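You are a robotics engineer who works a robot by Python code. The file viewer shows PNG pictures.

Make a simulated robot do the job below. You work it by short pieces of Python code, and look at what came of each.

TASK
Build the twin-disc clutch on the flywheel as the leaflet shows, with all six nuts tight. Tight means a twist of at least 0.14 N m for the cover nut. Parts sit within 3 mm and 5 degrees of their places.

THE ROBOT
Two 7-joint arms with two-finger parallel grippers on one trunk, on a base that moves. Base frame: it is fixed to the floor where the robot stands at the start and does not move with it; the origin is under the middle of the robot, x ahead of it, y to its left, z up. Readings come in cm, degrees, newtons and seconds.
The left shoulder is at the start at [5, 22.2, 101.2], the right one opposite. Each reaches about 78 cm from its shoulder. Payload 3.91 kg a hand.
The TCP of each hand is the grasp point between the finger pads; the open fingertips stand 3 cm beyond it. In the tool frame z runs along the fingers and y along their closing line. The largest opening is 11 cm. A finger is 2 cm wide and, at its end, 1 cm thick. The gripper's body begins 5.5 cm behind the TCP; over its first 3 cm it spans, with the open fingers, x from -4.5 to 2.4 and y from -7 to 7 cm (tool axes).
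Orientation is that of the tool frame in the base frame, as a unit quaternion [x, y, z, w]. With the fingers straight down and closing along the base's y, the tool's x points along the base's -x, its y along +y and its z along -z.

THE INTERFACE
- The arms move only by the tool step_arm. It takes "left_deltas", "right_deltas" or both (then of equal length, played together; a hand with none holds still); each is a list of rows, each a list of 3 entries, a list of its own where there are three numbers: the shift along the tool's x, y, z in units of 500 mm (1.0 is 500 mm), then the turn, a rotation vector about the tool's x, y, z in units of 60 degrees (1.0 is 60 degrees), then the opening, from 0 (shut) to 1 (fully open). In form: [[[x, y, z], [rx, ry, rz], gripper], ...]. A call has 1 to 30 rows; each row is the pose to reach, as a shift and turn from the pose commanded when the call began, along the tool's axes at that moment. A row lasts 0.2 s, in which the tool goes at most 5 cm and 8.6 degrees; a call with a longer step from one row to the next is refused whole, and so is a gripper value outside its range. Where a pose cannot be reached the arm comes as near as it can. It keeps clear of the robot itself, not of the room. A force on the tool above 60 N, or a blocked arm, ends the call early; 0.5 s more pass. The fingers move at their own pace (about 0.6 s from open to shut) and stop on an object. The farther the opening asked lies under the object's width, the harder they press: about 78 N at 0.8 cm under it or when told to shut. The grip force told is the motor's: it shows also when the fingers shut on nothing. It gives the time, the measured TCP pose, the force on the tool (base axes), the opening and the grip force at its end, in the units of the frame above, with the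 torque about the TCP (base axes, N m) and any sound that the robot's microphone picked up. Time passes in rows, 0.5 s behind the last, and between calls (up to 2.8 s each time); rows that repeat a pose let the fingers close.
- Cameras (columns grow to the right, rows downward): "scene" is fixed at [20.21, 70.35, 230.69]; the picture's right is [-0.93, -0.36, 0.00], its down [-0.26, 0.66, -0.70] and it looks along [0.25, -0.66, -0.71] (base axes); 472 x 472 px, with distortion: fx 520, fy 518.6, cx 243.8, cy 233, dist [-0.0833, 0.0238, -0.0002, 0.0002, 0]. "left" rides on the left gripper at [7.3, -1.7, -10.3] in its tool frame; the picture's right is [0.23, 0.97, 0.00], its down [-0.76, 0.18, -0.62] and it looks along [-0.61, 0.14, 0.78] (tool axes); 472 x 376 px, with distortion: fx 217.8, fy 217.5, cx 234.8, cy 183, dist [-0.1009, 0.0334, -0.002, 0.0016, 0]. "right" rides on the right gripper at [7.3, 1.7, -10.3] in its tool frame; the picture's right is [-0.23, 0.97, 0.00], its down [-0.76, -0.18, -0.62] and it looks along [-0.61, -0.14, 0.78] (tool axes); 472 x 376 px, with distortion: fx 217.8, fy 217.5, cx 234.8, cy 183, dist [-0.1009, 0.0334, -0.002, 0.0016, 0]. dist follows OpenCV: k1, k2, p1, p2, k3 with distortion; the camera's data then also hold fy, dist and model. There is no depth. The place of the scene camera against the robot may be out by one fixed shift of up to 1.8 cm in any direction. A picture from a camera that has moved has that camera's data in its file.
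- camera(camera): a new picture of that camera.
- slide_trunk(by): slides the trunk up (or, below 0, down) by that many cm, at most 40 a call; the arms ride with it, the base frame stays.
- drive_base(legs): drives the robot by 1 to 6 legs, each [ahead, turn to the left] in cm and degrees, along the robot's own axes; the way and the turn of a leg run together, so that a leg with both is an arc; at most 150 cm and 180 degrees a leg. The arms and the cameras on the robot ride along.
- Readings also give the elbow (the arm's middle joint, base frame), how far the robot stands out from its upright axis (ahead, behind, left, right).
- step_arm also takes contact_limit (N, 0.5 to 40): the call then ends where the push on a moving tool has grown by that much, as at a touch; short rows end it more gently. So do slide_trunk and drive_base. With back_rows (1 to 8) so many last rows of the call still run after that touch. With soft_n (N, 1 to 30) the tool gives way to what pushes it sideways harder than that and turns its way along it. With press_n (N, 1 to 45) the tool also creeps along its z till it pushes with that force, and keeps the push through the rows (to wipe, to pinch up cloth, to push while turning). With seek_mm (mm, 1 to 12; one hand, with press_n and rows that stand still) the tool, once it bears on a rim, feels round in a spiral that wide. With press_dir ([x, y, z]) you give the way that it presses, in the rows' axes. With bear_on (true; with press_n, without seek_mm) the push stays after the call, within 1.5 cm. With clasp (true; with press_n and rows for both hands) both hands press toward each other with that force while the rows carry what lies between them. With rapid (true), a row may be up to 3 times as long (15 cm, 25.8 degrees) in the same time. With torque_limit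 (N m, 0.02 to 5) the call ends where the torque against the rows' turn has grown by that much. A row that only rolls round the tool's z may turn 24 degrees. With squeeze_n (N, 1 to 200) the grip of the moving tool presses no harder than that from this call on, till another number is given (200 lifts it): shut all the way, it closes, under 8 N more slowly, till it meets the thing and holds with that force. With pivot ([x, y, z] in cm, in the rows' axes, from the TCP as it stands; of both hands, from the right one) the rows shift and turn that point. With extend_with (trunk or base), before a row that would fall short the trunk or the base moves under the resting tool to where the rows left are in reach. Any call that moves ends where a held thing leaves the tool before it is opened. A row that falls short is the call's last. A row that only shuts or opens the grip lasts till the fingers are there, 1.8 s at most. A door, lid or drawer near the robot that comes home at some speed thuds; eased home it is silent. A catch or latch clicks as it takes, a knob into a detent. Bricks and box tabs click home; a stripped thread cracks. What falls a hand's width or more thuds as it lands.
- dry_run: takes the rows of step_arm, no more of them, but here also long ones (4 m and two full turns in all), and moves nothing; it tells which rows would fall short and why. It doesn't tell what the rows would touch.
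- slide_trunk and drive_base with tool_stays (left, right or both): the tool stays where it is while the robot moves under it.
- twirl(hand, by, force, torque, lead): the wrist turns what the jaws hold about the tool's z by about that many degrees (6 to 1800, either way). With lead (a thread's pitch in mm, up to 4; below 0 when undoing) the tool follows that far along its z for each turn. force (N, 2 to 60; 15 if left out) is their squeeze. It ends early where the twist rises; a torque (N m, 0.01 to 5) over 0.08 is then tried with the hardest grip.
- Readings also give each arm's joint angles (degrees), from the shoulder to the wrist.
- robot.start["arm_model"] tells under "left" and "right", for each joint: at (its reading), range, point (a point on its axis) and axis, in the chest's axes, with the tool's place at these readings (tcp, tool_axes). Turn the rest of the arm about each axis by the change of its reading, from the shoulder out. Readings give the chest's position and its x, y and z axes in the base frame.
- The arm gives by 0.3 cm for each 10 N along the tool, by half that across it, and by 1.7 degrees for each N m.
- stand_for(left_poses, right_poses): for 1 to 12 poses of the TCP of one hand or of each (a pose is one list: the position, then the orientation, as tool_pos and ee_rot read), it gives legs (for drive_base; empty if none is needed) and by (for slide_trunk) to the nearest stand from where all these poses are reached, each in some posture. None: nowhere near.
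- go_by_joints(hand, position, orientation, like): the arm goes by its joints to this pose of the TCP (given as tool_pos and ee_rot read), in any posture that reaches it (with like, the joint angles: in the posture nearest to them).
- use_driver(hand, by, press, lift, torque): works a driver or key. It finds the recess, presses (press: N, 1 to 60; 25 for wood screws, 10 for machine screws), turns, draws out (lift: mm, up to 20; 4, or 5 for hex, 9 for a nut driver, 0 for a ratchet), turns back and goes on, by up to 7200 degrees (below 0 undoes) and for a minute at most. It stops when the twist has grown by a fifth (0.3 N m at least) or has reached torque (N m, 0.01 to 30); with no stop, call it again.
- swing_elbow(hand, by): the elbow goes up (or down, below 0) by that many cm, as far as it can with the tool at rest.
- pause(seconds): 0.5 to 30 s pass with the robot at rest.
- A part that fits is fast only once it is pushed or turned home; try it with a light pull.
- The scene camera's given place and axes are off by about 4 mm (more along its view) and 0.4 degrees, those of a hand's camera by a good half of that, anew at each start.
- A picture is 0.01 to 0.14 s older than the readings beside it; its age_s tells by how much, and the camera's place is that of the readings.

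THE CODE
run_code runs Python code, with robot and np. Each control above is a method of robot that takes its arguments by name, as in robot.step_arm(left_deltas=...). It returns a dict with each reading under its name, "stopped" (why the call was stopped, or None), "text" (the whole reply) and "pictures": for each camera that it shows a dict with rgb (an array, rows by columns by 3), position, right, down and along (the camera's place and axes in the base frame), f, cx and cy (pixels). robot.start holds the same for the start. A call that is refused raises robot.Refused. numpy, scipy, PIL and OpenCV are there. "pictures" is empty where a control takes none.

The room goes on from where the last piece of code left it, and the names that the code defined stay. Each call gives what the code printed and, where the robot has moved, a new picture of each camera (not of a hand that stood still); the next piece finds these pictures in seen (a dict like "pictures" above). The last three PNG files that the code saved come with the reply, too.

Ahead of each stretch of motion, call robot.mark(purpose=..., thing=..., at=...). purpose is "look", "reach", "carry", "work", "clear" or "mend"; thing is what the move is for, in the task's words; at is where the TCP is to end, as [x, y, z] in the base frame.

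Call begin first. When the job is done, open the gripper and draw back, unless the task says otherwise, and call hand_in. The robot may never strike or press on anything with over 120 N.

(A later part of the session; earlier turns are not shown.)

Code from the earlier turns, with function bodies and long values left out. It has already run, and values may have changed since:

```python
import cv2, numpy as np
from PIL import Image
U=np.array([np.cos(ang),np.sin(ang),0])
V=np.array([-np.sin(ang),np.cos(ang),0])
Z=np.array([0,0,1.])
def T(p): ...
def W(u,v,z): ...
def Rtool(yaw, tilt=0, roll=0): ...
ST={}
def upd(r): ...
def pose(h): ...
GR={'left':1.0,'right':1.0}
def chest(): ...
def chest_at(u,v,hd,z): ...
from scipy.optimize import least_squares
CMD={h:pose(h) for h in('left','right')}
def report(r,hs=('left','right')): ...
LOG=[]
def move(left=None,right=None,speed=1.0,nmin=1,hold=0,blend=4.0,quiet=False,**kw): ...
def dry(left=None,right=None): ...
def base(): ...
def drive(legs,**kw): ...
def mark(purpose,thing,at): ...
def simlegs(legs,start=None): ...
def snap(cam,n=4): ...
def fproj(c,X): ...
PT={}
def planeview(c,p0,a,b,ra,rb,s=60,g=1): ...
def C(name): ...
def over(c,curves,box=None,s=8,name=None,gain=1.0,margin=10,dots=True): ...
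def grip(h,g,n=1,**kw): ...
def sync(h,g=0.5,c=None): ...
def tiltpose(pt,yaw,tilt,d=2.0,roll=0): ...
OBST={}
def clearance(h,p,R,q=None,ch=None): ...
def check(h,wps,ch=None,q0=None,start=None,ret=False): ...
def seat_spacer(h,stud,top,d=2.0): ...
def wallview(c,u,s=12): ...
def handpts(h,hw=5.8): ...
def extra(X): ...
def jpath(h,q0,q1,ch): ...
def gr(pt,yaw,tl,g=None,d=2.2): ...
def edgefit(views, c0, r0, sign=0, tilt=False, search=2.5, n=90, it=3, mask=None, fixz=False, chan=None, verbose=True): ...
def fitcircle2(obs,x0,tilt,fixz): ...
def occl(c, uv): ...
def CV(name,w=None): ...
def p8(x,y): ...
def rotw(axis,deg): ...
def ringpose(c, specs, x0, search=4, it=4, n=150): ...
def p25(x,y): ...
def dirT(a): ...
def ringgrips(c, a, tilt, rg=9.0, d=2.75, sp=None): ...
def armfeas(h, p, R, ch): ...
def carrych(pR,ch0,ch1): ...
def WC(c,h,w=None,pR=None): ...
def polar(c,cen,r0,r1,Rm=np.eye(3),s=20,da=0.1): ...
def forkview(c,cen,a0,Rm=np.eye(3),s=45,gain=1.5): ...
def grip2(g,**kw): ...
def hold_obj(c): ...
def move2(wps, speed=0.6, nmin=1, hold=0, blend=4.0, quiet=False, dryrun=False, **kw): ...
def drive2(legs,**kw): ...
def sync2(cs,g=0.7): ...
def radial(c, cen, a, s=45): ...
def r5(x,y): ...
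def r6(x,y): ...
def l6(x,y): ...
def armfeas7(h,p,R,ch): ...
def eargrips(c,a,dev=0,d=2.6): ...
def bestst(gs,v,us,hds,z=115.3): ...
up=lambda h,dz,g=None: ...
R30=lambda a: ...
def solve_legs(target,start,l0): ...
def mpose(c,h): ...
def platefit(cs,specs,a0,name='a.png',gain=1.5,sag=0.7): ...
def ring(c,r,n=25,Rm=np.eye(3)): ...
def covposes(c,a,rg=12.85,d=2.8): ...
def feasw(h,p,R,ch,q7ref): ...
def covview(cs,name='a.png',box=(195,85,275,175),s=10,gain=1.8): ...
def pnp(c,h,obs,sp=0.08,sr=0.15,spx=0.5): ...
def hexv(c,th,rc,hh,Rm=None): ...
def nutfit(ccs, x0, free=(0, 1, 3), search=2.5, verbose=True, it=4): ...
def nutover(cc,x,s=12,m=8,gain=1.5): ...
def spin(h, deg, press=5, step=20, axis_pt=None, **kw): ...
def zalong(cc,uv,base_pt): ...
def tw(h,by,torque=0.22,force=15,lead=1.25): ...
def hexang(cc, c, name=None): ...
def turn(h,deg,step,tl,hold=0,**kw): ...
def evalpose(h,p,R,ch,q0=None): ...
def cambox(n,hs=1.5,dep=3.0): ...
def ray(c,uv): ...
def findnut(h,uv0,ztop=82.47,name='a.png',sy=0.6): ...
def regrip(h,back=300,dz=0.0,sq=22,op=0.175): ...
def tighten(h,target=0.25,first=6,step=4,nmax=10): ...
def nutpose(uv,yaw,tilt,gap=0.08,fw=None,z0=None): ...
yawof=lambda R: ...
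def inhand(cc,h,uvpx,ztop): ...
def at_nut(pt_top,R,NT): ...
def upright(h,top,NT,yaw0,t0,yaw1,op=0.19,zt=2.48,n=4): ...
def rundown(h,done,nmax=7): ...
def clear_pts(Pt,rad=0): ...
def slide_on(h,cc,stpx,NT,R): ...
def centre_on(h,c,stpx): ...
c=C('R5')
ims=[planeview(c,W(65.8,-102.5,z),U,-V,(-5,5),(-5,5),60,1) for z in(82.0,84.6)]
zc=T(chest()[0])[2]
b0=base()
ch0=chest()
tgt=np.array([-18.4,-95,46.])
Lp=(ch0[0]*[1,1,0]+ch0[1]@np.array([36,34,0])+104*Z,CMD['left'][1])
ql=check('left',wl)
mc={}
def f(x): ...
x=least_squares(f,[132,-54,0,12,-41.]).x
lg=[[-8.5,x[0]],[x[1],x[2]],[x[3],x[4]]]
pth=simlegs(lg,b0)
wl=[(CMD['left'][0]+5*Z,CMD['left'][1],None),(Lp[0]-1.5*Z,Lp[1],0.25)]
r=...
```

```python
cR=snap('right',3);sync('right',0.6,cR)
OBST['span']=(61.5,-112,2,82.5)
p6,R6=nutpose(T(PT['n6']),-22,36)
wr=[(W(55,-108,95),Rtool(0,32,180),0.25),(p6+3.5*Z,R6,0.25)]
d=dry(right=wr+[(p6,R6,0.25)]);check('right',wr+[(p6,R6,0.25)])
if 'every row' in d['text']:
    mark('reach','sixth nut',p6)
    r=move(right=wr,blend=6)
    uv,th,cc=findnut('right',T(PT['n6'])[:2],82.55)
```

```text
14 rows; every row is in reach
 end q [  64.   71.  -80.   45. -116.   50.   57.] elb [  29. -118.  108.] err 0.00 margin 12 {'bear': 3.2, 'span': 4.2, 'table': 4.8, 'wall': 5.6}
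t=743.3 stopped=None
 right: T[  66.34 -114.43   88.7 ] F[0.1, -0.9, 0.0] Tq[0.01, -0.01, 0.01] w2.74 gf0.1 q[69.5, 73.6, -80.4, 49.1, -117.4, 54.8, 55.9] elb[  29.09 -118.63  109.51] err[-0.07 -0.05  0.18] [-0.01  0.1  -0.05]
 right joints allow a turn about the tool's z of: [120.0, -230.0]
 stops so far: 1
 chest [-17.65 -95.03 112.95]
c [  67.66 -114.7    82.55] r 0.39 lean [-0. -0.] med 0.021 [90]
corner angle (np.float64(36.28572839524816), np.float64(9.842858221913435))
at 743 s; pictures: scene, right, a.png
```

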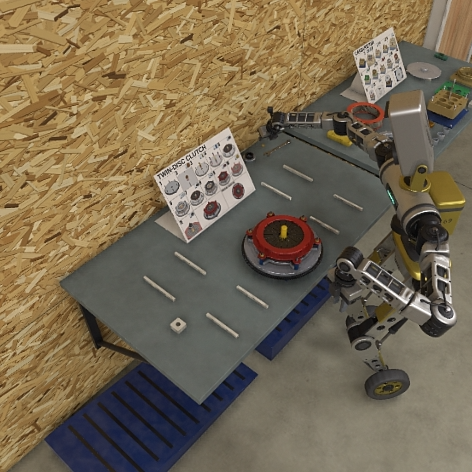

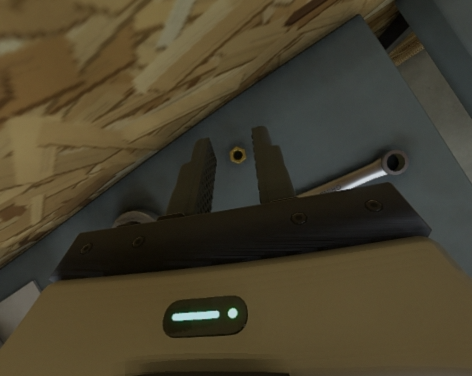

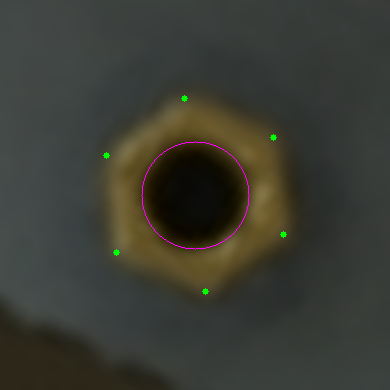

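```python
p6,R6=nutpose(uv,-23.5,36,gap=0.06)
r=move(right=[(p6,R6,0.25)],contact_limit=3,nmin=5)
r=grip('right',0,squeeze_n=40)
cR0=snap('right',4);cc0=WC(cR0,'right');CMD6=CMD['right']
over(cc0,[ring(W(*uv,82.57),0.42),hexv(W(*uv,82.57),-23.5,0.75,0)[:6]],(205,130,265,185),14,'b.png',2.5)
ch=chest()
for yaw in(60,75,90,105,120,135,150):
    R=Rtool(yaw,36,180);p=at_nut(PT['tF']-0.2*Z,R,np.array([-0.55,0,2.6]));o_=evalpose('right',p,R,ch);o2=evalpose('right',p+5*Z,R,ch)
    print(yaw,o_[0].round(),'err %.2f mg %.0f %.0f'%(o_[1],o_[2],o2[2]),o_[3],round(o_[4],1))
for yaw in(-60,-30,0,30):
    print(yaw,evalpose('right',*nutpose(T(PT['tF']),yaw,0,z0=91.8),ch,[85,10,-85,65,-95,95,100.])[:3])
```

```text
t=745.3 stopped=None
 right: T[  66.68 -114.28   85.01] F[0.0, 0.1, -0.5] Tq[-0.04, 0.0, -0.03] w2.74 gf0.0 q[65.7, 69.1, -81.0, 42.6, -116.5, 50.7, 57.5] elb[  29.61 -117.03  107.87] err[ 0.01 -0.02  0.01] [ 0.13  0.09 -0.19]
 right joints allow a turn about the tool's z of: [110.0, -230.0]
 stops so far: 1
 chest [-17.65 -95.04 112.95]
t=746.4 stopped=None
 right: T[  66.68 -114.28   85.01] F[0.0, -0.1, -0.1] Tq[-0.01, -0.01, 0.0] w1.22 gf34.6 q[65.7, 69.1, -81.0, 42.7, -116.5, 50.7, 57.5] elb[  29.61 -117.03  107.87] err[ 0.01 -0.02  0.01] [ 0.13  0.09 -0.19]
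 left_mean force: [0.17, -0.05, -0.01]
 right_mean force: [-0.06, 0.06, 0.2]
 right joints allow a turn about the tool's z of: [110.0, -230.0]
 stops so far: 1
 chest [-17.64 -95.04 112.95]
60 [  83.    9.  -88.  108. -133.   90.   85.] err 0.00 mg 25 23 drum 3.7
75 [  81.   15.  -87.  111. -131.   80.   69.] err 0.00 mg 33 32 drum 3.7
90 [  81.   20.  -86.  111. -125.   70.   51.] err 0.00 mg 33 33 drum 3.7
105 [  81.   24.  -85.  109. -115.   62.   30.] err 0.00 mg 35 35 tool 2.1
120 [  80.   25.  -83.  104. -102.   59.    6.] err 0.00 mg 40 40 tool 1.9
135 [ 77.  23. -79.  97. -90.  63. -19.] err 0.00 mg 46 46 tool 2.9
150 [ 75.  19. -74.  88. -82.  72. -40.] err 0.00 mg 42 39 tool 3.1
-60 (array([ 117.74,   -7.47, -125.74,   76.81,  -49.74,   63.52,  172.  ]), np.float64(0.004478763502222659), np.float64(2.842170943040401e-14))
-30 (array([ 85.8 ,   0.81, -82.71,  76.8 , -95.77,  96.05, 152.13]), np.float64(0.0009387906263695332), np.float64(18.95034652223606))
0 (array([ 86.41,   0.88, -83.51,  76.8 , -94.99,  95.42, 122.19]), np.float64(0.0004690180973545609), np.float64(19.578075806904494))
30 (array([ 86.87,   0.94, -84.12,  76.81, -94.39,  94.94,  92.23]), np.float64(0.00011085540630825185), np.float64(20.055957726300676))
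at 746 s; pictures: scene, right, b.png
```

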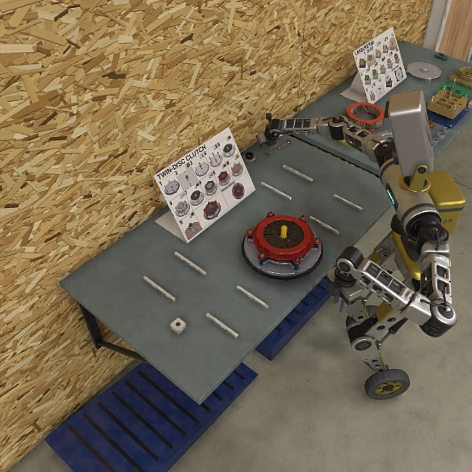

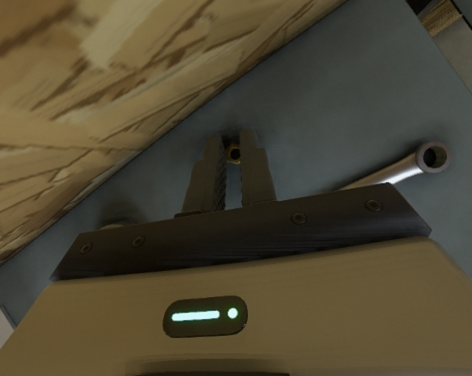

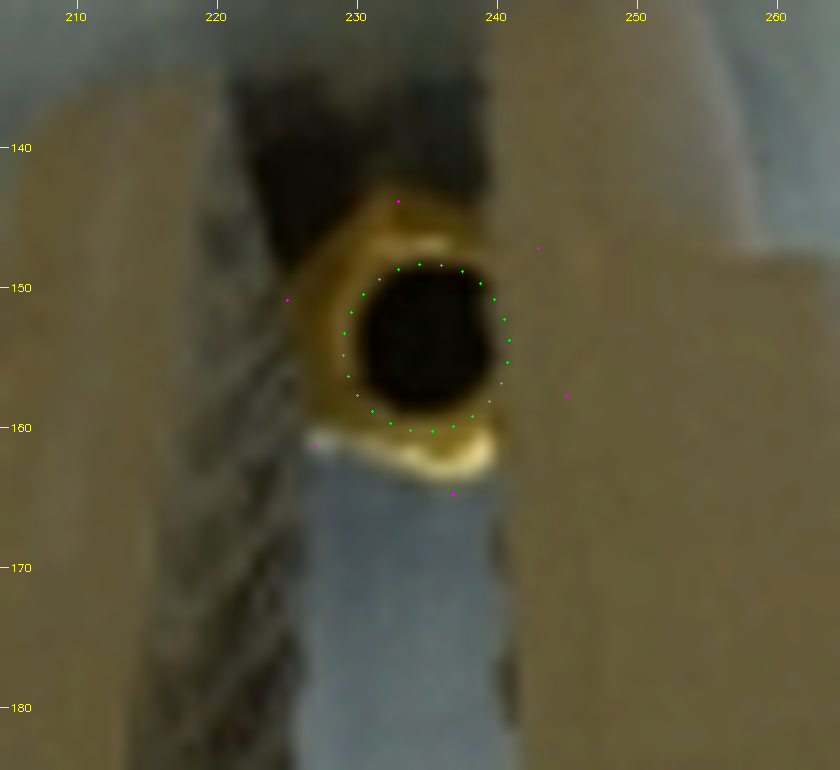

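```python
NT=inhand(cc0,'right',(234.8,153.2),82.57);NT[1]=0;print(NT);assert np.linalg.norm(NT-[-0.55,0,2.6])<0.3
RF=Rtool(85,36,180);pF=at_nut(PT['tF']+2.62*Z,RF,NT);p0,R0=CMD['right']
wr=[(p0+5*Z-1*U,R0,0),(W(48,-103,98),Rtool(10,36,180),0),(W(15,-74,103),Rtool(70,36,180),0),(pF+3.5*Z,RF,0),(pF,RF,0)]
d=dry(right=wr+[(pF-3*Z,RF,0)]);check('right',wr+[(pF-3*Z,RF,0)])
if 'every row' in d['text']:
    mark('carry','sixth nut',pF-2.9*Z)
    r=move(right=wr,blend=3.0)
    cR=snap('right',5);sync('right',0.5,cR);cc=WC(cR,'right')
    over(cc,[ring(PT['tF'],0.38),ring(CMD['right'][0]+CMD['right'][1]@NT,0.42),ring(PT['tF']-1.5*Z,1.5)],(205,130,265,185),14,'a.png',1.8)
```

```text
[-0.49  0.    2.65]
23 rows; every row is in reach
 end q [  79.   19.  -84.  112. -129.   75.   56.] elb [ 27. -91. 108.] err 0.00 margin 1 {'drum': 3.5, 'bear': 4.3, 'tool': 4.7, 'fly': 5.0}
t=751.8 stopped=None
 right: T[  7.62 -59.8   98.04] F[-0.3, -0.3, -0.2] Tq[-0.01, 0.03, 0.01] w1.21 gf34.1 q[81.8, 18.2, -80.9, 111.8, -124.1, 77.7, 55.6] elb[ 26.64 -90.88 108.72] err[ 0.07 -0.07  0.24] [-0.07  0.25 -0.27]
 right joints allow a turn about the tool's z of: [150.0, -290.0]
 stops so far: 1
 chest [-17.68 -94.99 112.82]
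at 752 s; pictures: scene, right, a.png
```

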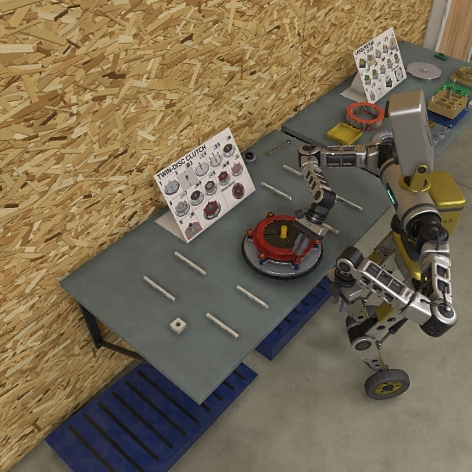

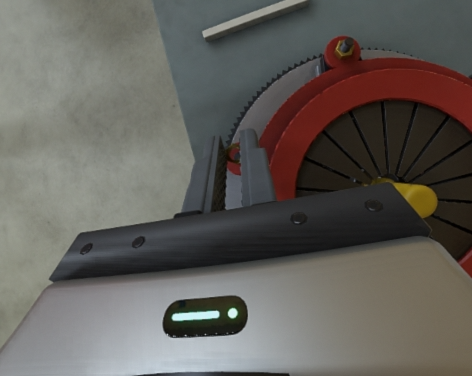

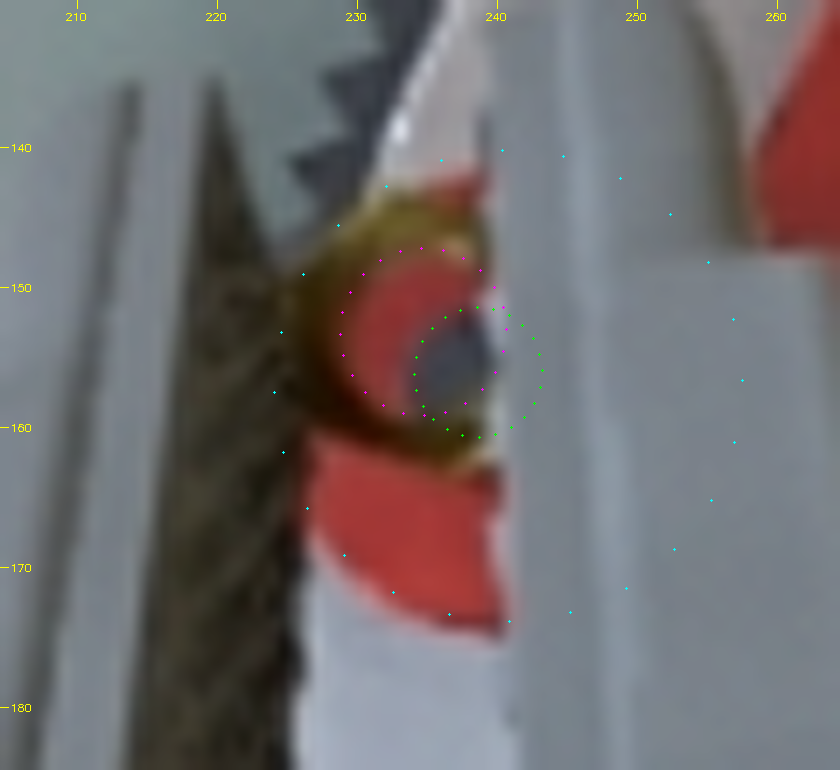

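```python
nu=CMD['right'][0]+CMD['right'][1]@NT;assert np.linalg.norm((nu-PT['tF'])[:2])<0.5 and 95<nu[2]<96
top,st=slide_on('right',cc,(238.1,156.7),NT,RF)
cR=snap('right',4);cc=WC(cR,'right')
over(cc,[ring(PT['tF'],0.38),ring(top,0.42)],(205,130,265,185),14,'a.png',1.8);
```

```text
stud [  7.58 -58.63  92.78] nut [  7.68 -58.56  95.42]
nut top [  7.63 -58.62  92.59] stopped in row 7 (right hand): the force on the tool changed by as much as was asked; the commanded pose now lies on the row's line, as far along as the tool got [0.3, 1.0, 0.6]
at 754 s; pictures: scene, right, a.png
```

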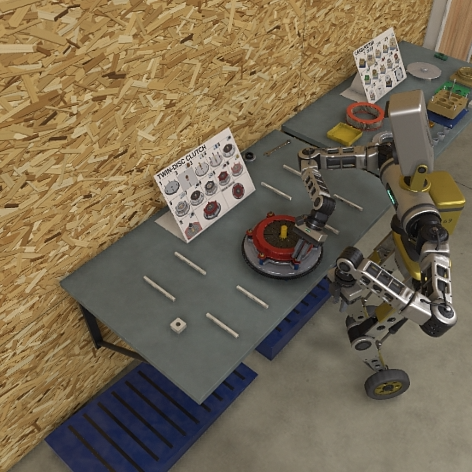

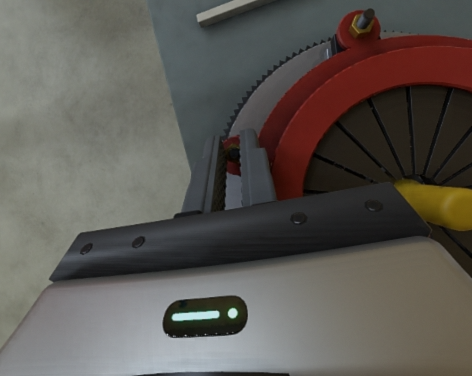

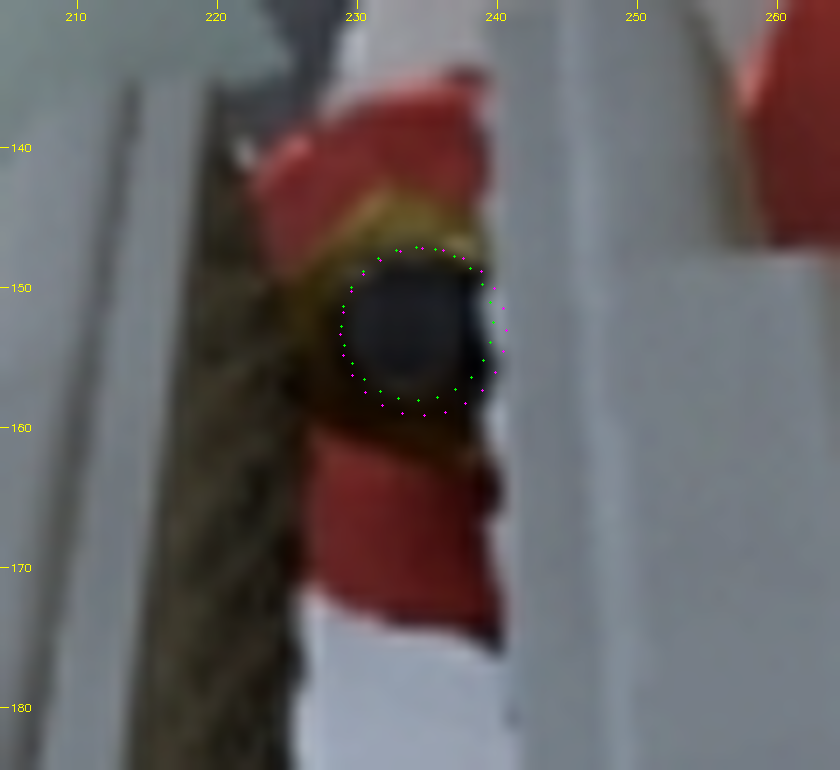

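```python
top=(top+st+PT['tF'])/3*[1,1,0]+92.56*Z
wr=upright('right',top,NT,85,36,265,n=6)
d=dry(right=wr);check('right',wr)
if 'every row' in d['text']:
    mark('work','sixth nut',top+2*Z)
    r=grip('right',0.19);sync('right',0.5)
    r=move(right=wr,blend=1.0)
cR=snap('right',4);cc=WC(cR,'right')
over(cc,[ring(PT['tF'],0.38),ring(top,0.42),hexv(top,265,0.75,0)[:6]],(205,120,265,175),14,'a.png',1.8);
```

```text
26 rows; every row is in reach
 end q [  89.    1.  -86.   77.  -92.   93. -143.] elb [ 21. -84. 112.] err 0.00 margin 18 {'tool': 2.2, 'drum': 3.9, 'fly': 5.3, 'tE': 5.4}
t=754.6 stopped=None
 right: T[  7.38 -59.73  94.94] F[0.0, 1.4, 0.1] Tq[-0.02, 0.03, -0.05] w2.1 gf0.0 q[78.5, 18.4, -83.7, 112.0, -128.8, 75.4, 56.3] elb[ 26.93 -91.12 107.28] err[-0.12  0.1  -0.08] [0. 0. 0.]
 left_mean force: [-0.32, -0.01, 0.02]
 right_mean force: [0.2, -0.1, 0.09]
 right joints allow a turn about the tool's z of: [150.0, -310.0]
 stops so far: 1
 chest [-17.68 -94.99 112.82]
t=760.1 stopped=None
 right: T[  7.53 -58.59  95.02] F[-0.5, 0.5, 0.4] Tq[-0.02, -0.02, 0.0] w2.1 gf0.2 q[89.2, 1.4, -86.9, 77.3, -91.6, 92.7, -142.4] elb[ 21.3  -84.   112.26] err[-0.07  0.06 -0.02] [ 0.28 -0.23 -0.14]
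 right joints allow a turn about the tool's z of: [310.0, -30.0]
 stops so far: 1
 chest [-17.68 -95.   112.82]
at 760 s; pictures: scene, right, a.png
```

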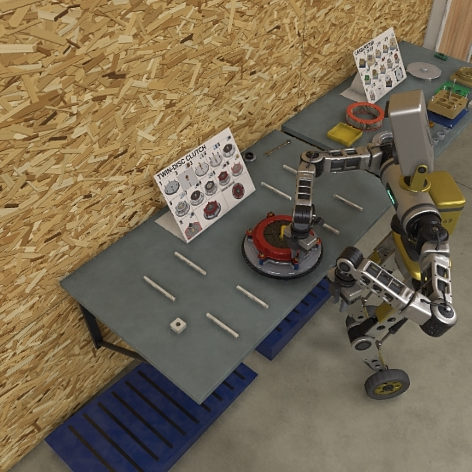

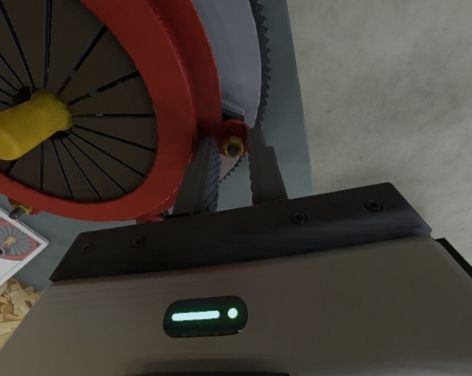

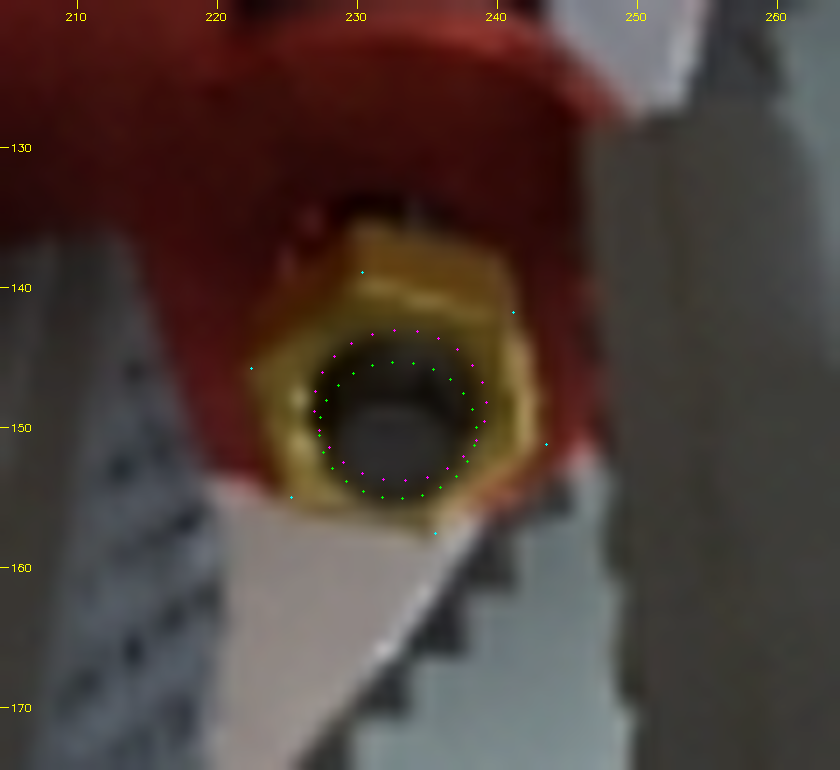

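```python
r=grip('right',0,squeeze_n=35)
r=spin('right',295,5,step=22.8)
if pose('right')[0][2]<95.15:
    r=rundown('right',295)
cR=snap('right',4);cc=WC(cR,'right')
over(cc,[ring(PT['tF'],0.38)],(205,120,265,175),14,'a.png',2.5);
```

```text
t=761.4 stopped=None
 right: T[  7.56 -58.55  95.02] F[0.6, 1.3, 0.6] Tq[-0.01, 0.0, -0.02] w1.21 gf29.5 q[89.2, 1.3, -86.8, 76.9, -91.3, 92.8, -142.8] elb[ 21.3  -84.   112.26] err[-0.03  0.08 -0.02] [-0.03  0.25 -0.14]
 left_mean force: [0.2, 0.3, 0.01]
 right_mean force: [0.18, 0.04, 0.05]
 right joints allow a turn about the tool's z of: [310.0, -30.0]
 stops so far: 1
 chest [-17.69 -94.98 112.82]
t=765.3 stopped=None
 right: T[  7.64 -58.73  94.97] F[0.6, -0.2, 5.7] Tq[-0.01, 0.03, 0.0] w1.21 gf30.0 q[87.4, 1.2, -84.8, 77.1, -93.8, 94.3, 152.1] elb[ 21.79 -83.98 111.7 ] err[0. 0. 0.] [0. 0. 0.]
 right joints allow a turn about the tool's z of: [20.0, -320.0]
 stops so far: 1
 chest [-17.69 -95.01 112.82]
regrip w 1.26 gf 17.4 Tq [0.03, 0.02, 0.0] F [0.4, -0.5, -0.5] T [  7.59 -58.63  94.59] J7 -147.5 None
turned 299.8 Tq [0.03, 0.01, -0.02] F [0.9, -1.0, -0.5] w 1.25 T [  7.53 -58.66  94.37] J7 152.3 None
regrip w 1.26 gf 16.2 Tq [-0.01, -0.04, 0.05] F [0.3, 0.8, -0.5] T [  7.56 -58.65  94.63] J7 -147.8 None
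turned 300.2 Tq [0.0, 0.01, -0.03] F [-0.8, 0.4, -0.6] w 1.26 T [  7.67 -58.53  94.38] J7 152.4 None
regrip w 1.26 gf 15.6 Tq [-0.05, 0.0, 0.01] F [0.3, 0.1, 2.3] T [  7.54 -58.58  94.48] J7 -147.5 None
turned 300.0 Tq [0.01, -0.02, 0.0] F [-1.5, -0.6, -0.5] w 1.26 T [  7.67 -58.6   94.4 ] J7 152.5 None
regrip w 1.26 gf 15.8 Tq [0.03, 0.05, -0.02] F [0.2, -0.2, 1.1] T [  7.68 -58.64  94.44] J7 -147.7 None
turned 260.4 Tq [0.0, 0.03, 0.07] F [0.0, 0.5, 0.3] w 1.27 T [  7.66 -58.59  94.4 ] J7 112.7 stopped in row 17 (right hand): the torque grew by the amount asked; the commanded pose is now the measured one
at 797 s; pictures: scene, right, a.png
```

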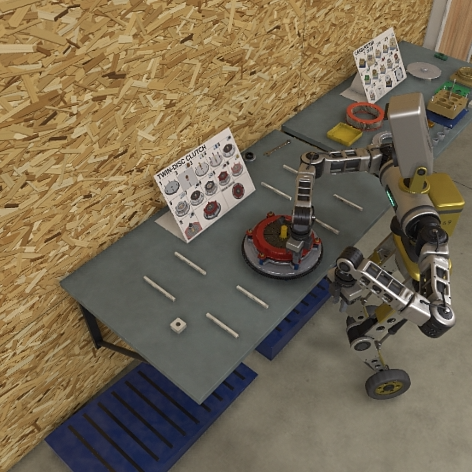

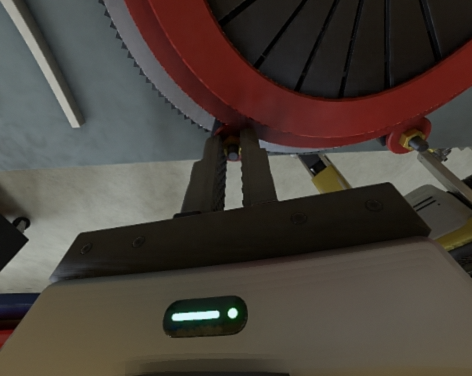

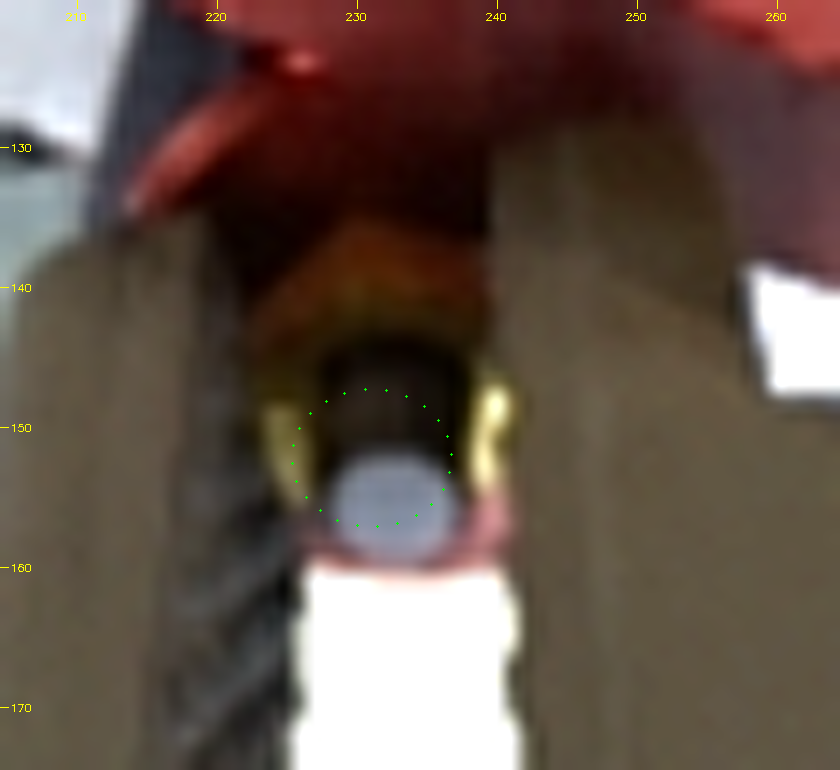

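```python
r=grip('right',0,squeeze_n=200)
r=tighten('right',first=6)
if r['right_torque'][2]>=0.25:
    mark('clear','sixth nut',CMD['right'][0])
    r=grip('right',0.19);CMD['right']=(pose('right')[0],CMD['right'][1])
print(yawof(CMD['right'][1]))
ch=chest();OBST.pop('bear',None)
for yaw,tl in((0,26),(0,30),(5,30),(10,30),(-10,30)):
    p,R=tiltpose(W(65.8,-102.5,84),yaw,tl,2.3,180);o_=evalpose('right',p,R,ch)
    print(yaw,tl,o_[0].round(),'err %.2f mg %.0f'%o_[1:3],'feas %.0f'%armfeas('right',p,R,ch),'leaf %.1f wall %.1f'%o_[5:7])
for yaw in(20,40,60,80,100,120):
    p,R=tiltpose(W(18.5,-64.95,94.5),yaw,30,2.3,180);o_=evalpose('right',p,R,ch);o2=evalpose('right',p+7*Z,R,ch)
    print(yaw,o_[0].round(),'err %.2f mg %.0f %.0f'%(o_[1],o_[2],o2[2]),o_[3],round(o_[4],1))
```

```text
t=797.4 stopped=None
 right: T[  7.66 -58.59  94.4 ] F[-0.1, 0.1, 0.2] Tq[-0.01, 0.0, 0.11] w1.19 gf73.7 q[89.9, 1.2, -87.3, 76.8, -90.7, 92.6, 112.6] elb[ 21.18 -83.89 112.18] err[ 0.06  0.12 -0.37] [0.01 0.11 0.23]
 left_mean force: [-0.12, -0.08, -0.02]
 right_mean force: [0.35, -0.01, 0.22]
 right joints allow a turn about the tool's z of: [60.0, -280.0]
 stops so far: 1
 chest [-17.87 -95.07 112.1 ]
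turned 6.0 Tq [0.04, 0.06, 0.25] F [2.0, -0.3, 4.7] w 1.18 T [  7.66 -58.59  94.4 ] J7 118.6 None
t=798.8 stopped=None
 right: T[  7.66 -58.59  94.4 ] F[0.1, -0.7, 0.3] Tq[-0.01, -0.02, 0.02] w2.1 gf0.0 q[89.8, 1.1, -87.3, 76.8, -90.7, 92.6, 119.2] elb[ 21.18 -83.89 112.18] err[ 0.06  0.12 -0.37] [ 0.02  0.12 -0.68]
 left_mean force: [0.25, -0.38, 0.08]
 right_mean force: [-0.14, -0.26, -0.16]
 right joints allow a turn about the tool's z of: [50.0, -290.0]
 stops so far: 1
 chest [-17.88 -95.06 112.1 ]
3.6306094305636307
0 26 [  78.   64.  -90.   45. -100.   56.   33.] err 0.00 mg 43 feas 20 leaf 9.2 wall 4.0
0 30 [  77.   67.  -92.   52. -105.   52.   40.] err 0.00 mg 50 feas 31 leaf 9.2 wall 5.2
5 30 [  77.   68.  -91.   52. -102.   50.   33.] err 0.00 mg 50 feas 32 leaf 9.9 wall 5.1
10 30 [ 76.  69. -90.  51. -98.  49.  25.] err 0.00 mg 49 feas 31 leaf 10.5 wall 5.0
-10 30 [  78.   64.  -93.   50. -109.   56.   52.] err 0.00 mg 48 feas 28 leaf 8.0 wall 5.4
20 [  89.   18.  -87.  105. -118.  104.  110.] err 0.00 mg 11 9 tool 5.6
40 [  88.   25.  -86.  112. -121.   95.   91.] err 0.00 mg 20 17 tool 5.6
60 [  86.   33.  -84.  116. -119.   84.   70.] err 0.00 mg 28 27 tool 5.6
80 [  86.   38.  -84.  116. -112.   73.   46.] err 0.00 mg 28 31 tool 5.6
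100 [  85.   42.  -82.  111. -101.   67.   17.] err 0.00 mg 33 35 tool 5.6
120 [ 82.  41. -78. 104. -88.  68. -12.] err 0.00 mg 40 38 tool 5.6
at 799 s; pictures: scene, right
```

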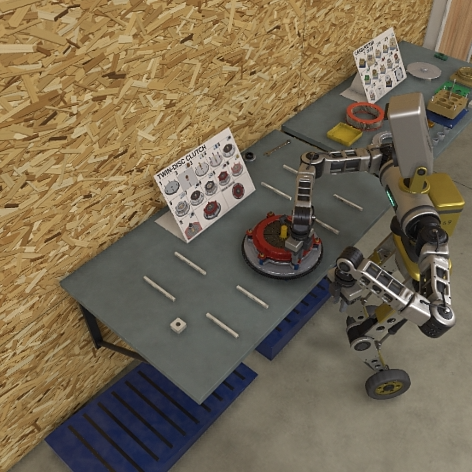

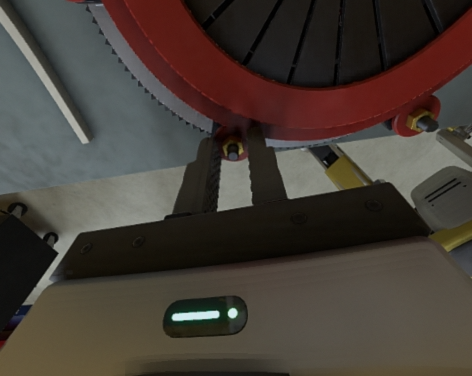

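```python
mark('work','sixth nut',CMD['right'][0])
r=upd(robot.step_arm(right_deltas=[[[0,0,-0.1/50],[0,0,0],0.19],[[0,0,-0.1/50],[0,0,0],0.0]],squeeze_n=200));GR['right']=0.0;report(r,['right'])
r=turn('right',4,2,None)
```

```text
t=800.2 stopped=None
 right: T[  7.67 -58.59  94.42] F[0.1, 0.6, 0.0] Tq[-0.03, 0.01, 0.21] w1.19 gf77.3 q[89.9, 1.2, -87.2, 76.8, -90.7, 92.7, 118.7] elb[ 21.18 -83.89 112.18] err[0.01 0.   0.02] [0.03 0.23 0.11]
 right joints allow a turn about the tool's z of: [50.0, -290.0]
 stops so far: 1
 chest [-17.86 -95.05 112.09]
turned 3.6 Tq [0.04, -0.02, 0.33] F [-1.6, -0.5, -3.0] w 1.19 T [  7.67 -58.58  94.42] J7 122.3 None
at 802 s; pictures: scene, right
```

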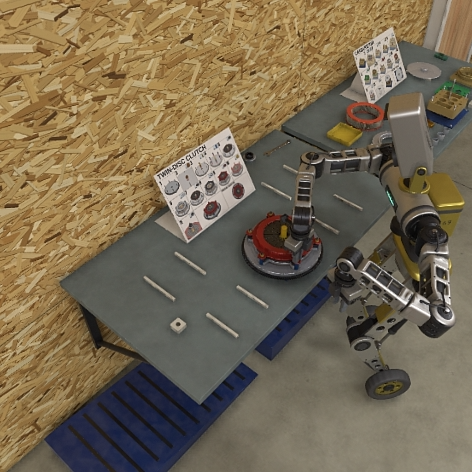

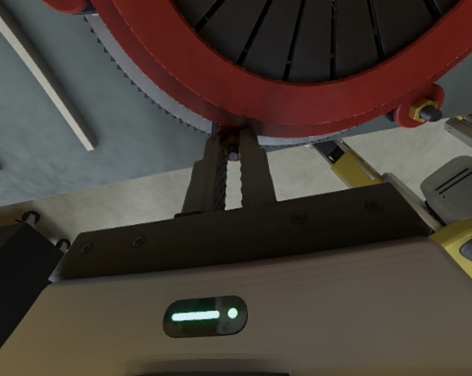

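```python
mark('clear','sixth nut',CMD['right'][0])
r=grip('right',0.19);CMD['right']=(pose('right')[0],CMD['right'][1])
OBST['bear']=(65.8,-102.5,2.9,84.7)
pb,Rb=tiltpose(W(65.8,-102.5,84),5,28,2.3,180);p0,R0=CMD['right']
wr=[(p0+7*Z,R0,None),(W(30,-80,101.5),Rtool(3,8,180),0.5),(W(56,-101,96),Rb,0.55),(pb+5*Z,Rb,0.55)]
d=dry(right=wr+[(pb,Rb,0.55)]);check('right',wr)
if 'every row' in d['text']:
    mark('reach','release bearing',pb)
    r=move(right=wr,blend=4)
    cR=snap('right',6);sync('right',0.6,cR);cc=WC(cR,'right');ccB1=cc
    over(cc,[ring(W(65.8,-102.5,84.6),1.9),ring(W(65.8,-102.5,82.8),2.7)],(185,100,295,200),9,'a.png',2.5)
```

```text
t=802.8 stopped=None
 right: T[  7.54 -58.58  94.35] F[-0.1, 0.5, -0.6] Tq[0.01, -0.01, -0.01] w2.08 gf0.1 q[89.9, 1.1, -87.2, 76.8, -90.7, 92.7, 123.0] elb[ 21.12 -83.79 112.06] err[-0.11  0.05 -0.05] [ 0.    0.01 -0.28]
 left_mean force: [0.19, 0.06, -0.07]
 right_mean force: [-0.07, 0.0, -1.61]
 right joints allow a turn about the tool's z of: [50.0, -290.0]
 stops so far: 1
 chest [-17.88 -95.06 112.1 ]
22 rows; every row is in reach
 end q [  83.   69.  -88.   52. -102.   59.   29.] elb [  30. -116.  111.] err 0.00 margin 13 {'wall': 4.5, 'leaflet': 8.4, 'drum': 9.7, 'tool': 9.8}
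t=807.3 stopped=None
 right: T[  64.45 -103.09   91.15] F[0.2, 0.0, -0.2] Tq[-0.03, 0.0, -0.01] w5.98 gf0.1 q[78.9, 69.9, -83.0, 53.9, -104.6, 60.2, 30.0] elb[  29.45 -116.68  110.48] err[-0.42 -0.38  0.12] [-0.02  0.13 -0.41]
 right joints allow a turn about the tool's z of: [140.0, -200.0]
 stops so far: 1
 chest [-17.79 -95.15 112.59]
at 807 s; pictures: scene, right, a.png
```

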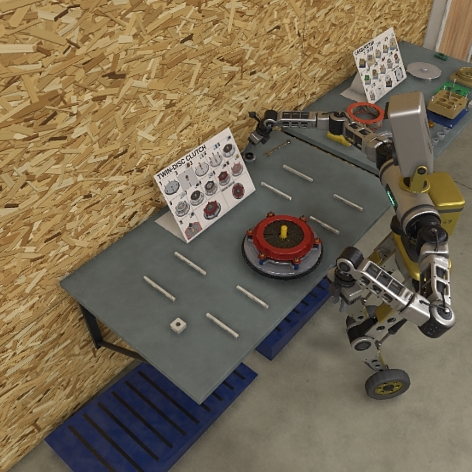

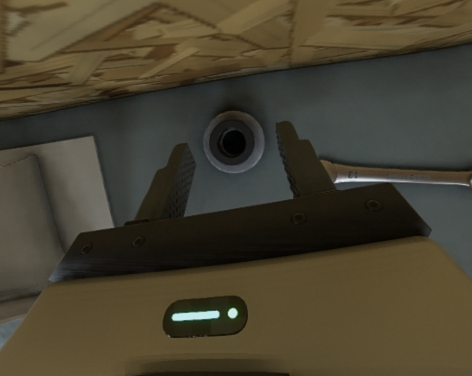

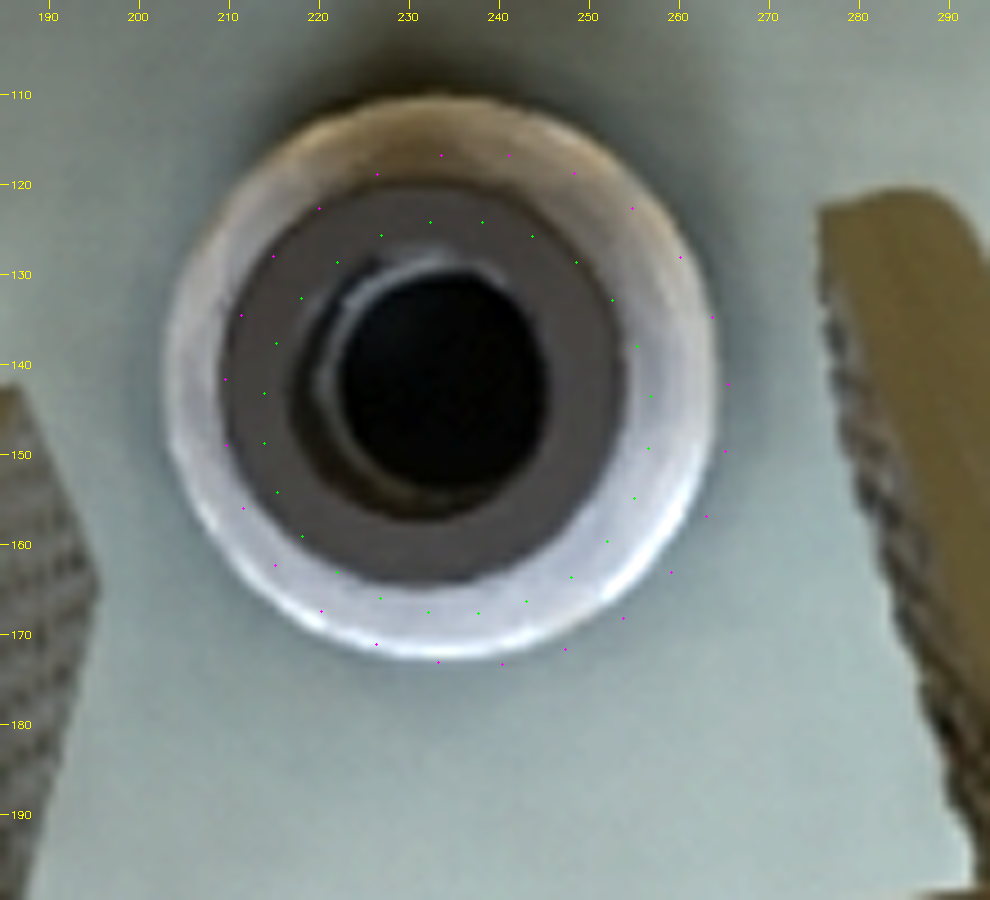

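```python
cc=WC(cR,'right',pR=mpose(cR,'right'));c5=C('R5')
xb=edgefit([(cc,None)],(66.2,-102.2,82.9),2.95,sign=-1,fixz=True,search=4)
xt=edgefit([(cc,None)],(66.2,-102.2,84.6),2.0,sign=1,fixz=True,search=4)
for z in(84.0,85.0,85.5): edgefit([(cc,None)],(66.2,-102.2,z),2.0,sign=1,fixz=True,search=4)
xi=edgefit([(cc,None)],(66.2,-102.2,84.6),1.3,sign=-1,fixz=True,search=3)
ims=[]
for zb,zt in((82.9,84.2),(83.2,84.6),(83.5,85.0)):
    b=edgefit([(cc,None)],(66.2,-102.2,zb),2.95,sign=-1,fixz=True,search=4,verbose=False);t=edgefit([(cc,None)],(66.2,-102.2,zt),2.0,sign=1,fixz=True,search=4,verbose=False)
    q=fproj(c5,W(66.2,-102.2,83.5)[None])[0].round().astype(int)
    ims.append(over(c5,[ring(W(*b[:3]),b[3],40),ring(W(*t[:3]),t[3],40),ring(W(*b[:2],81.95),b[3],40)],(q[0]-22,max(q[1]-22,0),q[0]+22,max(q[1]-22,0)+44),12,None,2.5))
Image.fromarray(np.hstack(ims)).save('a.png')
```

```text
c [  66.06 -102.38   82.9 ] r 2.95 lean [0. 0.] med 0.014 [90]
c [  66.09 -102.43   84.6 ] r 2.01 lean [0. 0.] med 0.017 [85]
c [  66.1  -102.35   84.  ] r 2.07 lean [0. 0.] med 0.020 [84]
c [  66.1  -102.48   85.  ] r 1.97 lean [0. 0.] med 0.017 [85]
c [  66.1  -102.54   85.5 ] r 1.91 lean [0. 0.] med 0.018 [84]
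c [  66.13 -102.16   84.6 ] r 1.22 lean [-0. -0.] med 0.061 [71]
at 807 s; pictures: a.png
```

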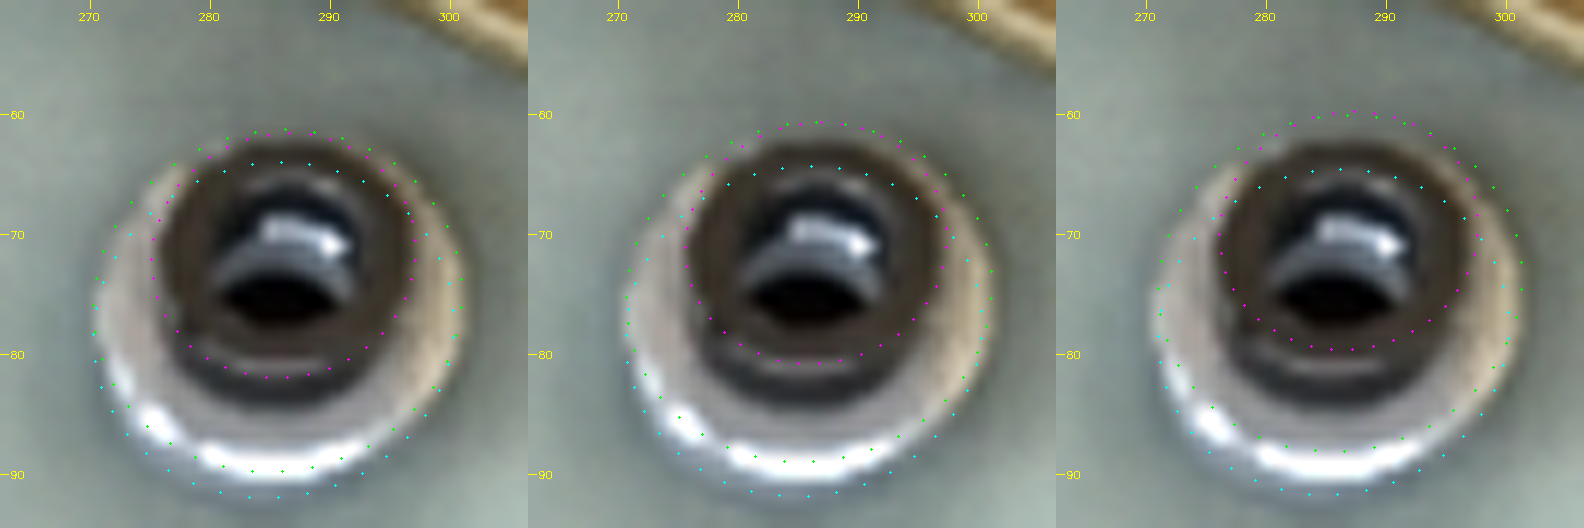

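```python
CMD['right']=mpose(cR,'right')
pb,Rb=nutpose((66.08,-102.39),5,28,gap=0,fw=0.5,z0=83.2)
r=move(right=[(pb+1.5*Z,Rb,0.5)],quiet=True)
r=move(right=[(pb,Rb,0.5)],contact_limit=3,nmin=3)
r=grip('right',0,squeeze_n=45)
cR0=snap('right',5);PR0=mpose(cR0,'right');cc0=WC(cR0,'right',pR=PR0)
xt=edgefit([(cc0,(-55,65)),(cc0,(125,245))],(66.08,-102.39,84.2),2.05,sign=1,fixz=True,search=3)
xb=edgefit([(cc0,(-35,45)),(cc0,(145,225))],(66.08,-102.39,82.7),2.95,sign=-1,fixz=True,search=3)
over(cc0,[ring(W(*xt[:3]),xt[3],40),ring(W(*xb[:3]),xb[3],40),ring(W(*xt[:3]),1.3,40)],(180,95,290,205),8,'a.png',2.5);
```

```text
t=809.8 stopped=stopped in row 3 (right hand): the force on the tool changed by as much as was asked; the commanded pose now lies on the row's line, as far along as the tool got
 right: T[  65.06 -102.33   86.49] F[-0.2, 1.4, -0.4] Tq[0.02, 0.01, -0.01] w5.49 gf0.1 q[76.7, 65.9, -88.7, 48.1, -100.2, 53.1, 29.1] elb[  30.24 -114.69  108.86] err[0. 0. 0.] [0. 0. 0.]
 right joints allow a turn about the tool's z of: [140.0, -200.0]
 stops so far: 1
 stopped in row 3 (right hand): the force on the tool changed by as much as was asked; the commanded pose now lies on the row's line, as far along as the tool got
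 chest [-17.67 -95.05 112.14]
t=810.9 stopped=None
 right: T[  65.12 -102.37   86.49] F[0.9, -0.6, 1.8] Tq[0.04, 0.02, -0.03] w3.91 gf45.5 q[76.6, 66.0, -88.7, 48.1, -100.2, 53.0, 29.1] elb[  30.24 -114.69  108.86] err[ 0.04 -0.06  0.  ] [-0.03 -0.25 -0.01]
 left_mean force: [-0.08, 0.13, 0.1]
 right_mean force: [0.08, -0.16, 2.1]
 right joints allow a turn about the tool's z of: [140.0, -200.0]
 stops so far: 1
 chest [-17.68 -95.05 112.14]
c [  66.14 -102.23   84.2 ] r 2.05 lean [0. 0.] med 0.023 [87, 87]
c [  66.13 -102.21   82.7 ] r 2.99 lean [ 0. -0.] med 0.013 [81, 88]
at 811 s; pictures: scene, right, a.png
```

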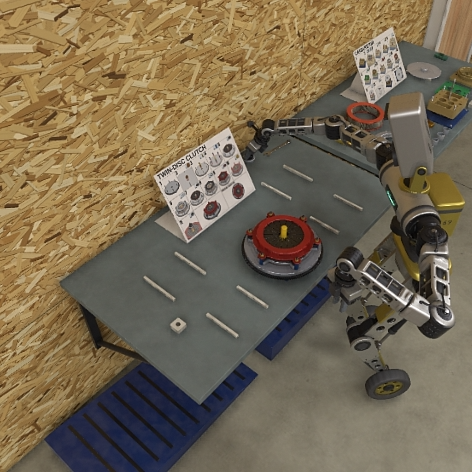

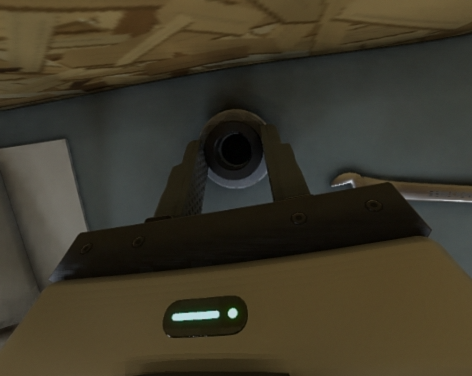

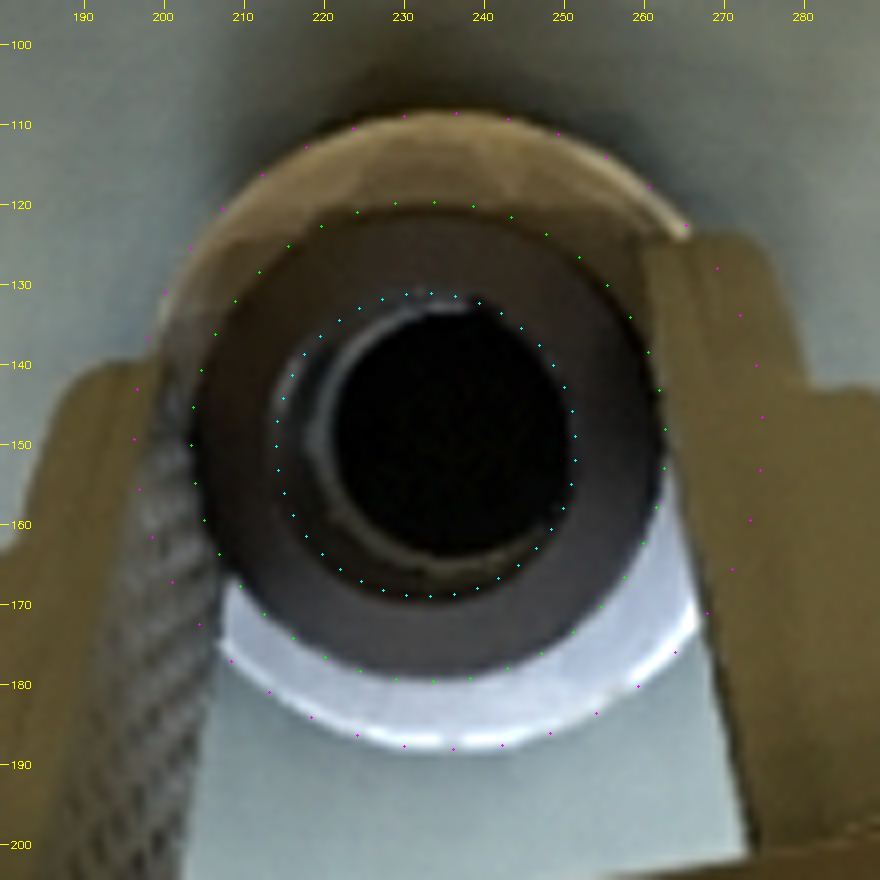

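```python
xt=edgefit([(cc0,(-55,65)),(cc0,(125,245))],(66.14,-102.25,84.6),2.0,sign=1,fixz=True,search=3)
BT=PR0[1].T@(W(*xt[:3])-PR0[0]);print('bearing top centre in tool',BT);assert np.linalg.norm(BT)<3
CMD['right']=(PR0[0],CMD['right'][1]);OBST.pop('bear',None)
RT=Rtool(60,28,180);pT=at_nut(W(18.49,-64.95,96.15+1.5+2.65),RT,BT);p0,R0=CMD['right']
wr=[(p0+6*Z-0.5*U,R0,0),(W(48,-97,99),Rtool(15,28,180),0),(W(26,-75,104),Rtool(50,28,180),0),(pT+1*Z,RT,0),(pT,RT,0)]
d=dry(right=wr+[(pT-5.4*Z,RT,0)]);check('right',wr+[(pT-5.4*Z,RT,0)])
if 'every row' in d['text']:
    mark('carry','release bearing',pT-5.3*Z)
    r=move(right=wr,blend=3.0)
    cR=snap('right',5);PR=mpose(cR,'right');cc=WC(cR,'right',pR=PR);bt=PR[0]+PR[1]@BT;print(T(bt))
    over(cc,[ring(W(18.49,-64.95,96.15),1.05,40),ring(bt,2.0,40),ring(bt,1.27,40),ring(bt-2.65*Z,1.2,40)],(190,105,280,195),10,'a.png',2.0)
```

```text
c [  66.16 -102.28   84.6 ] r 2.00 lean [0. 0.] med 0.021 [87, 87]
bearing top centre in tool [ 0.07 -0.01  2.13]
19 rows; every row is in reach
 end q [  90.   32.  -88.  115. -115.   82.   71.] elb [ 30. -97. 112.] err 0.00 margin 21 {'wall': 4.2, 'tool': 5.8, 'drum': 6.4, 'tE': 7.0}
t=815.0 stopped=None
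 right: T[ 17.99 -65.83 102.08] F[1.0, 0.5, -1.2] Tq[0.01, 0.04, 0.0] w3.91 gf45.6 q[95.2, 31.2, -82.5, 113.0, -108.2, 87.4, 68.2] elb[ 30.09 -96.94 114.59] err[ 0.04  0.04 -0.07] [ 0.02 -0.21  0.09]
 right joints allow a turn about the tool's z of: [120.0, -240.0]
 stops so far: 1
 chest [-17.65 -95.21 112.  ]
[ 18.51 -64.88 100.15]
at 815 s; pictures: scene, right, a.png
```

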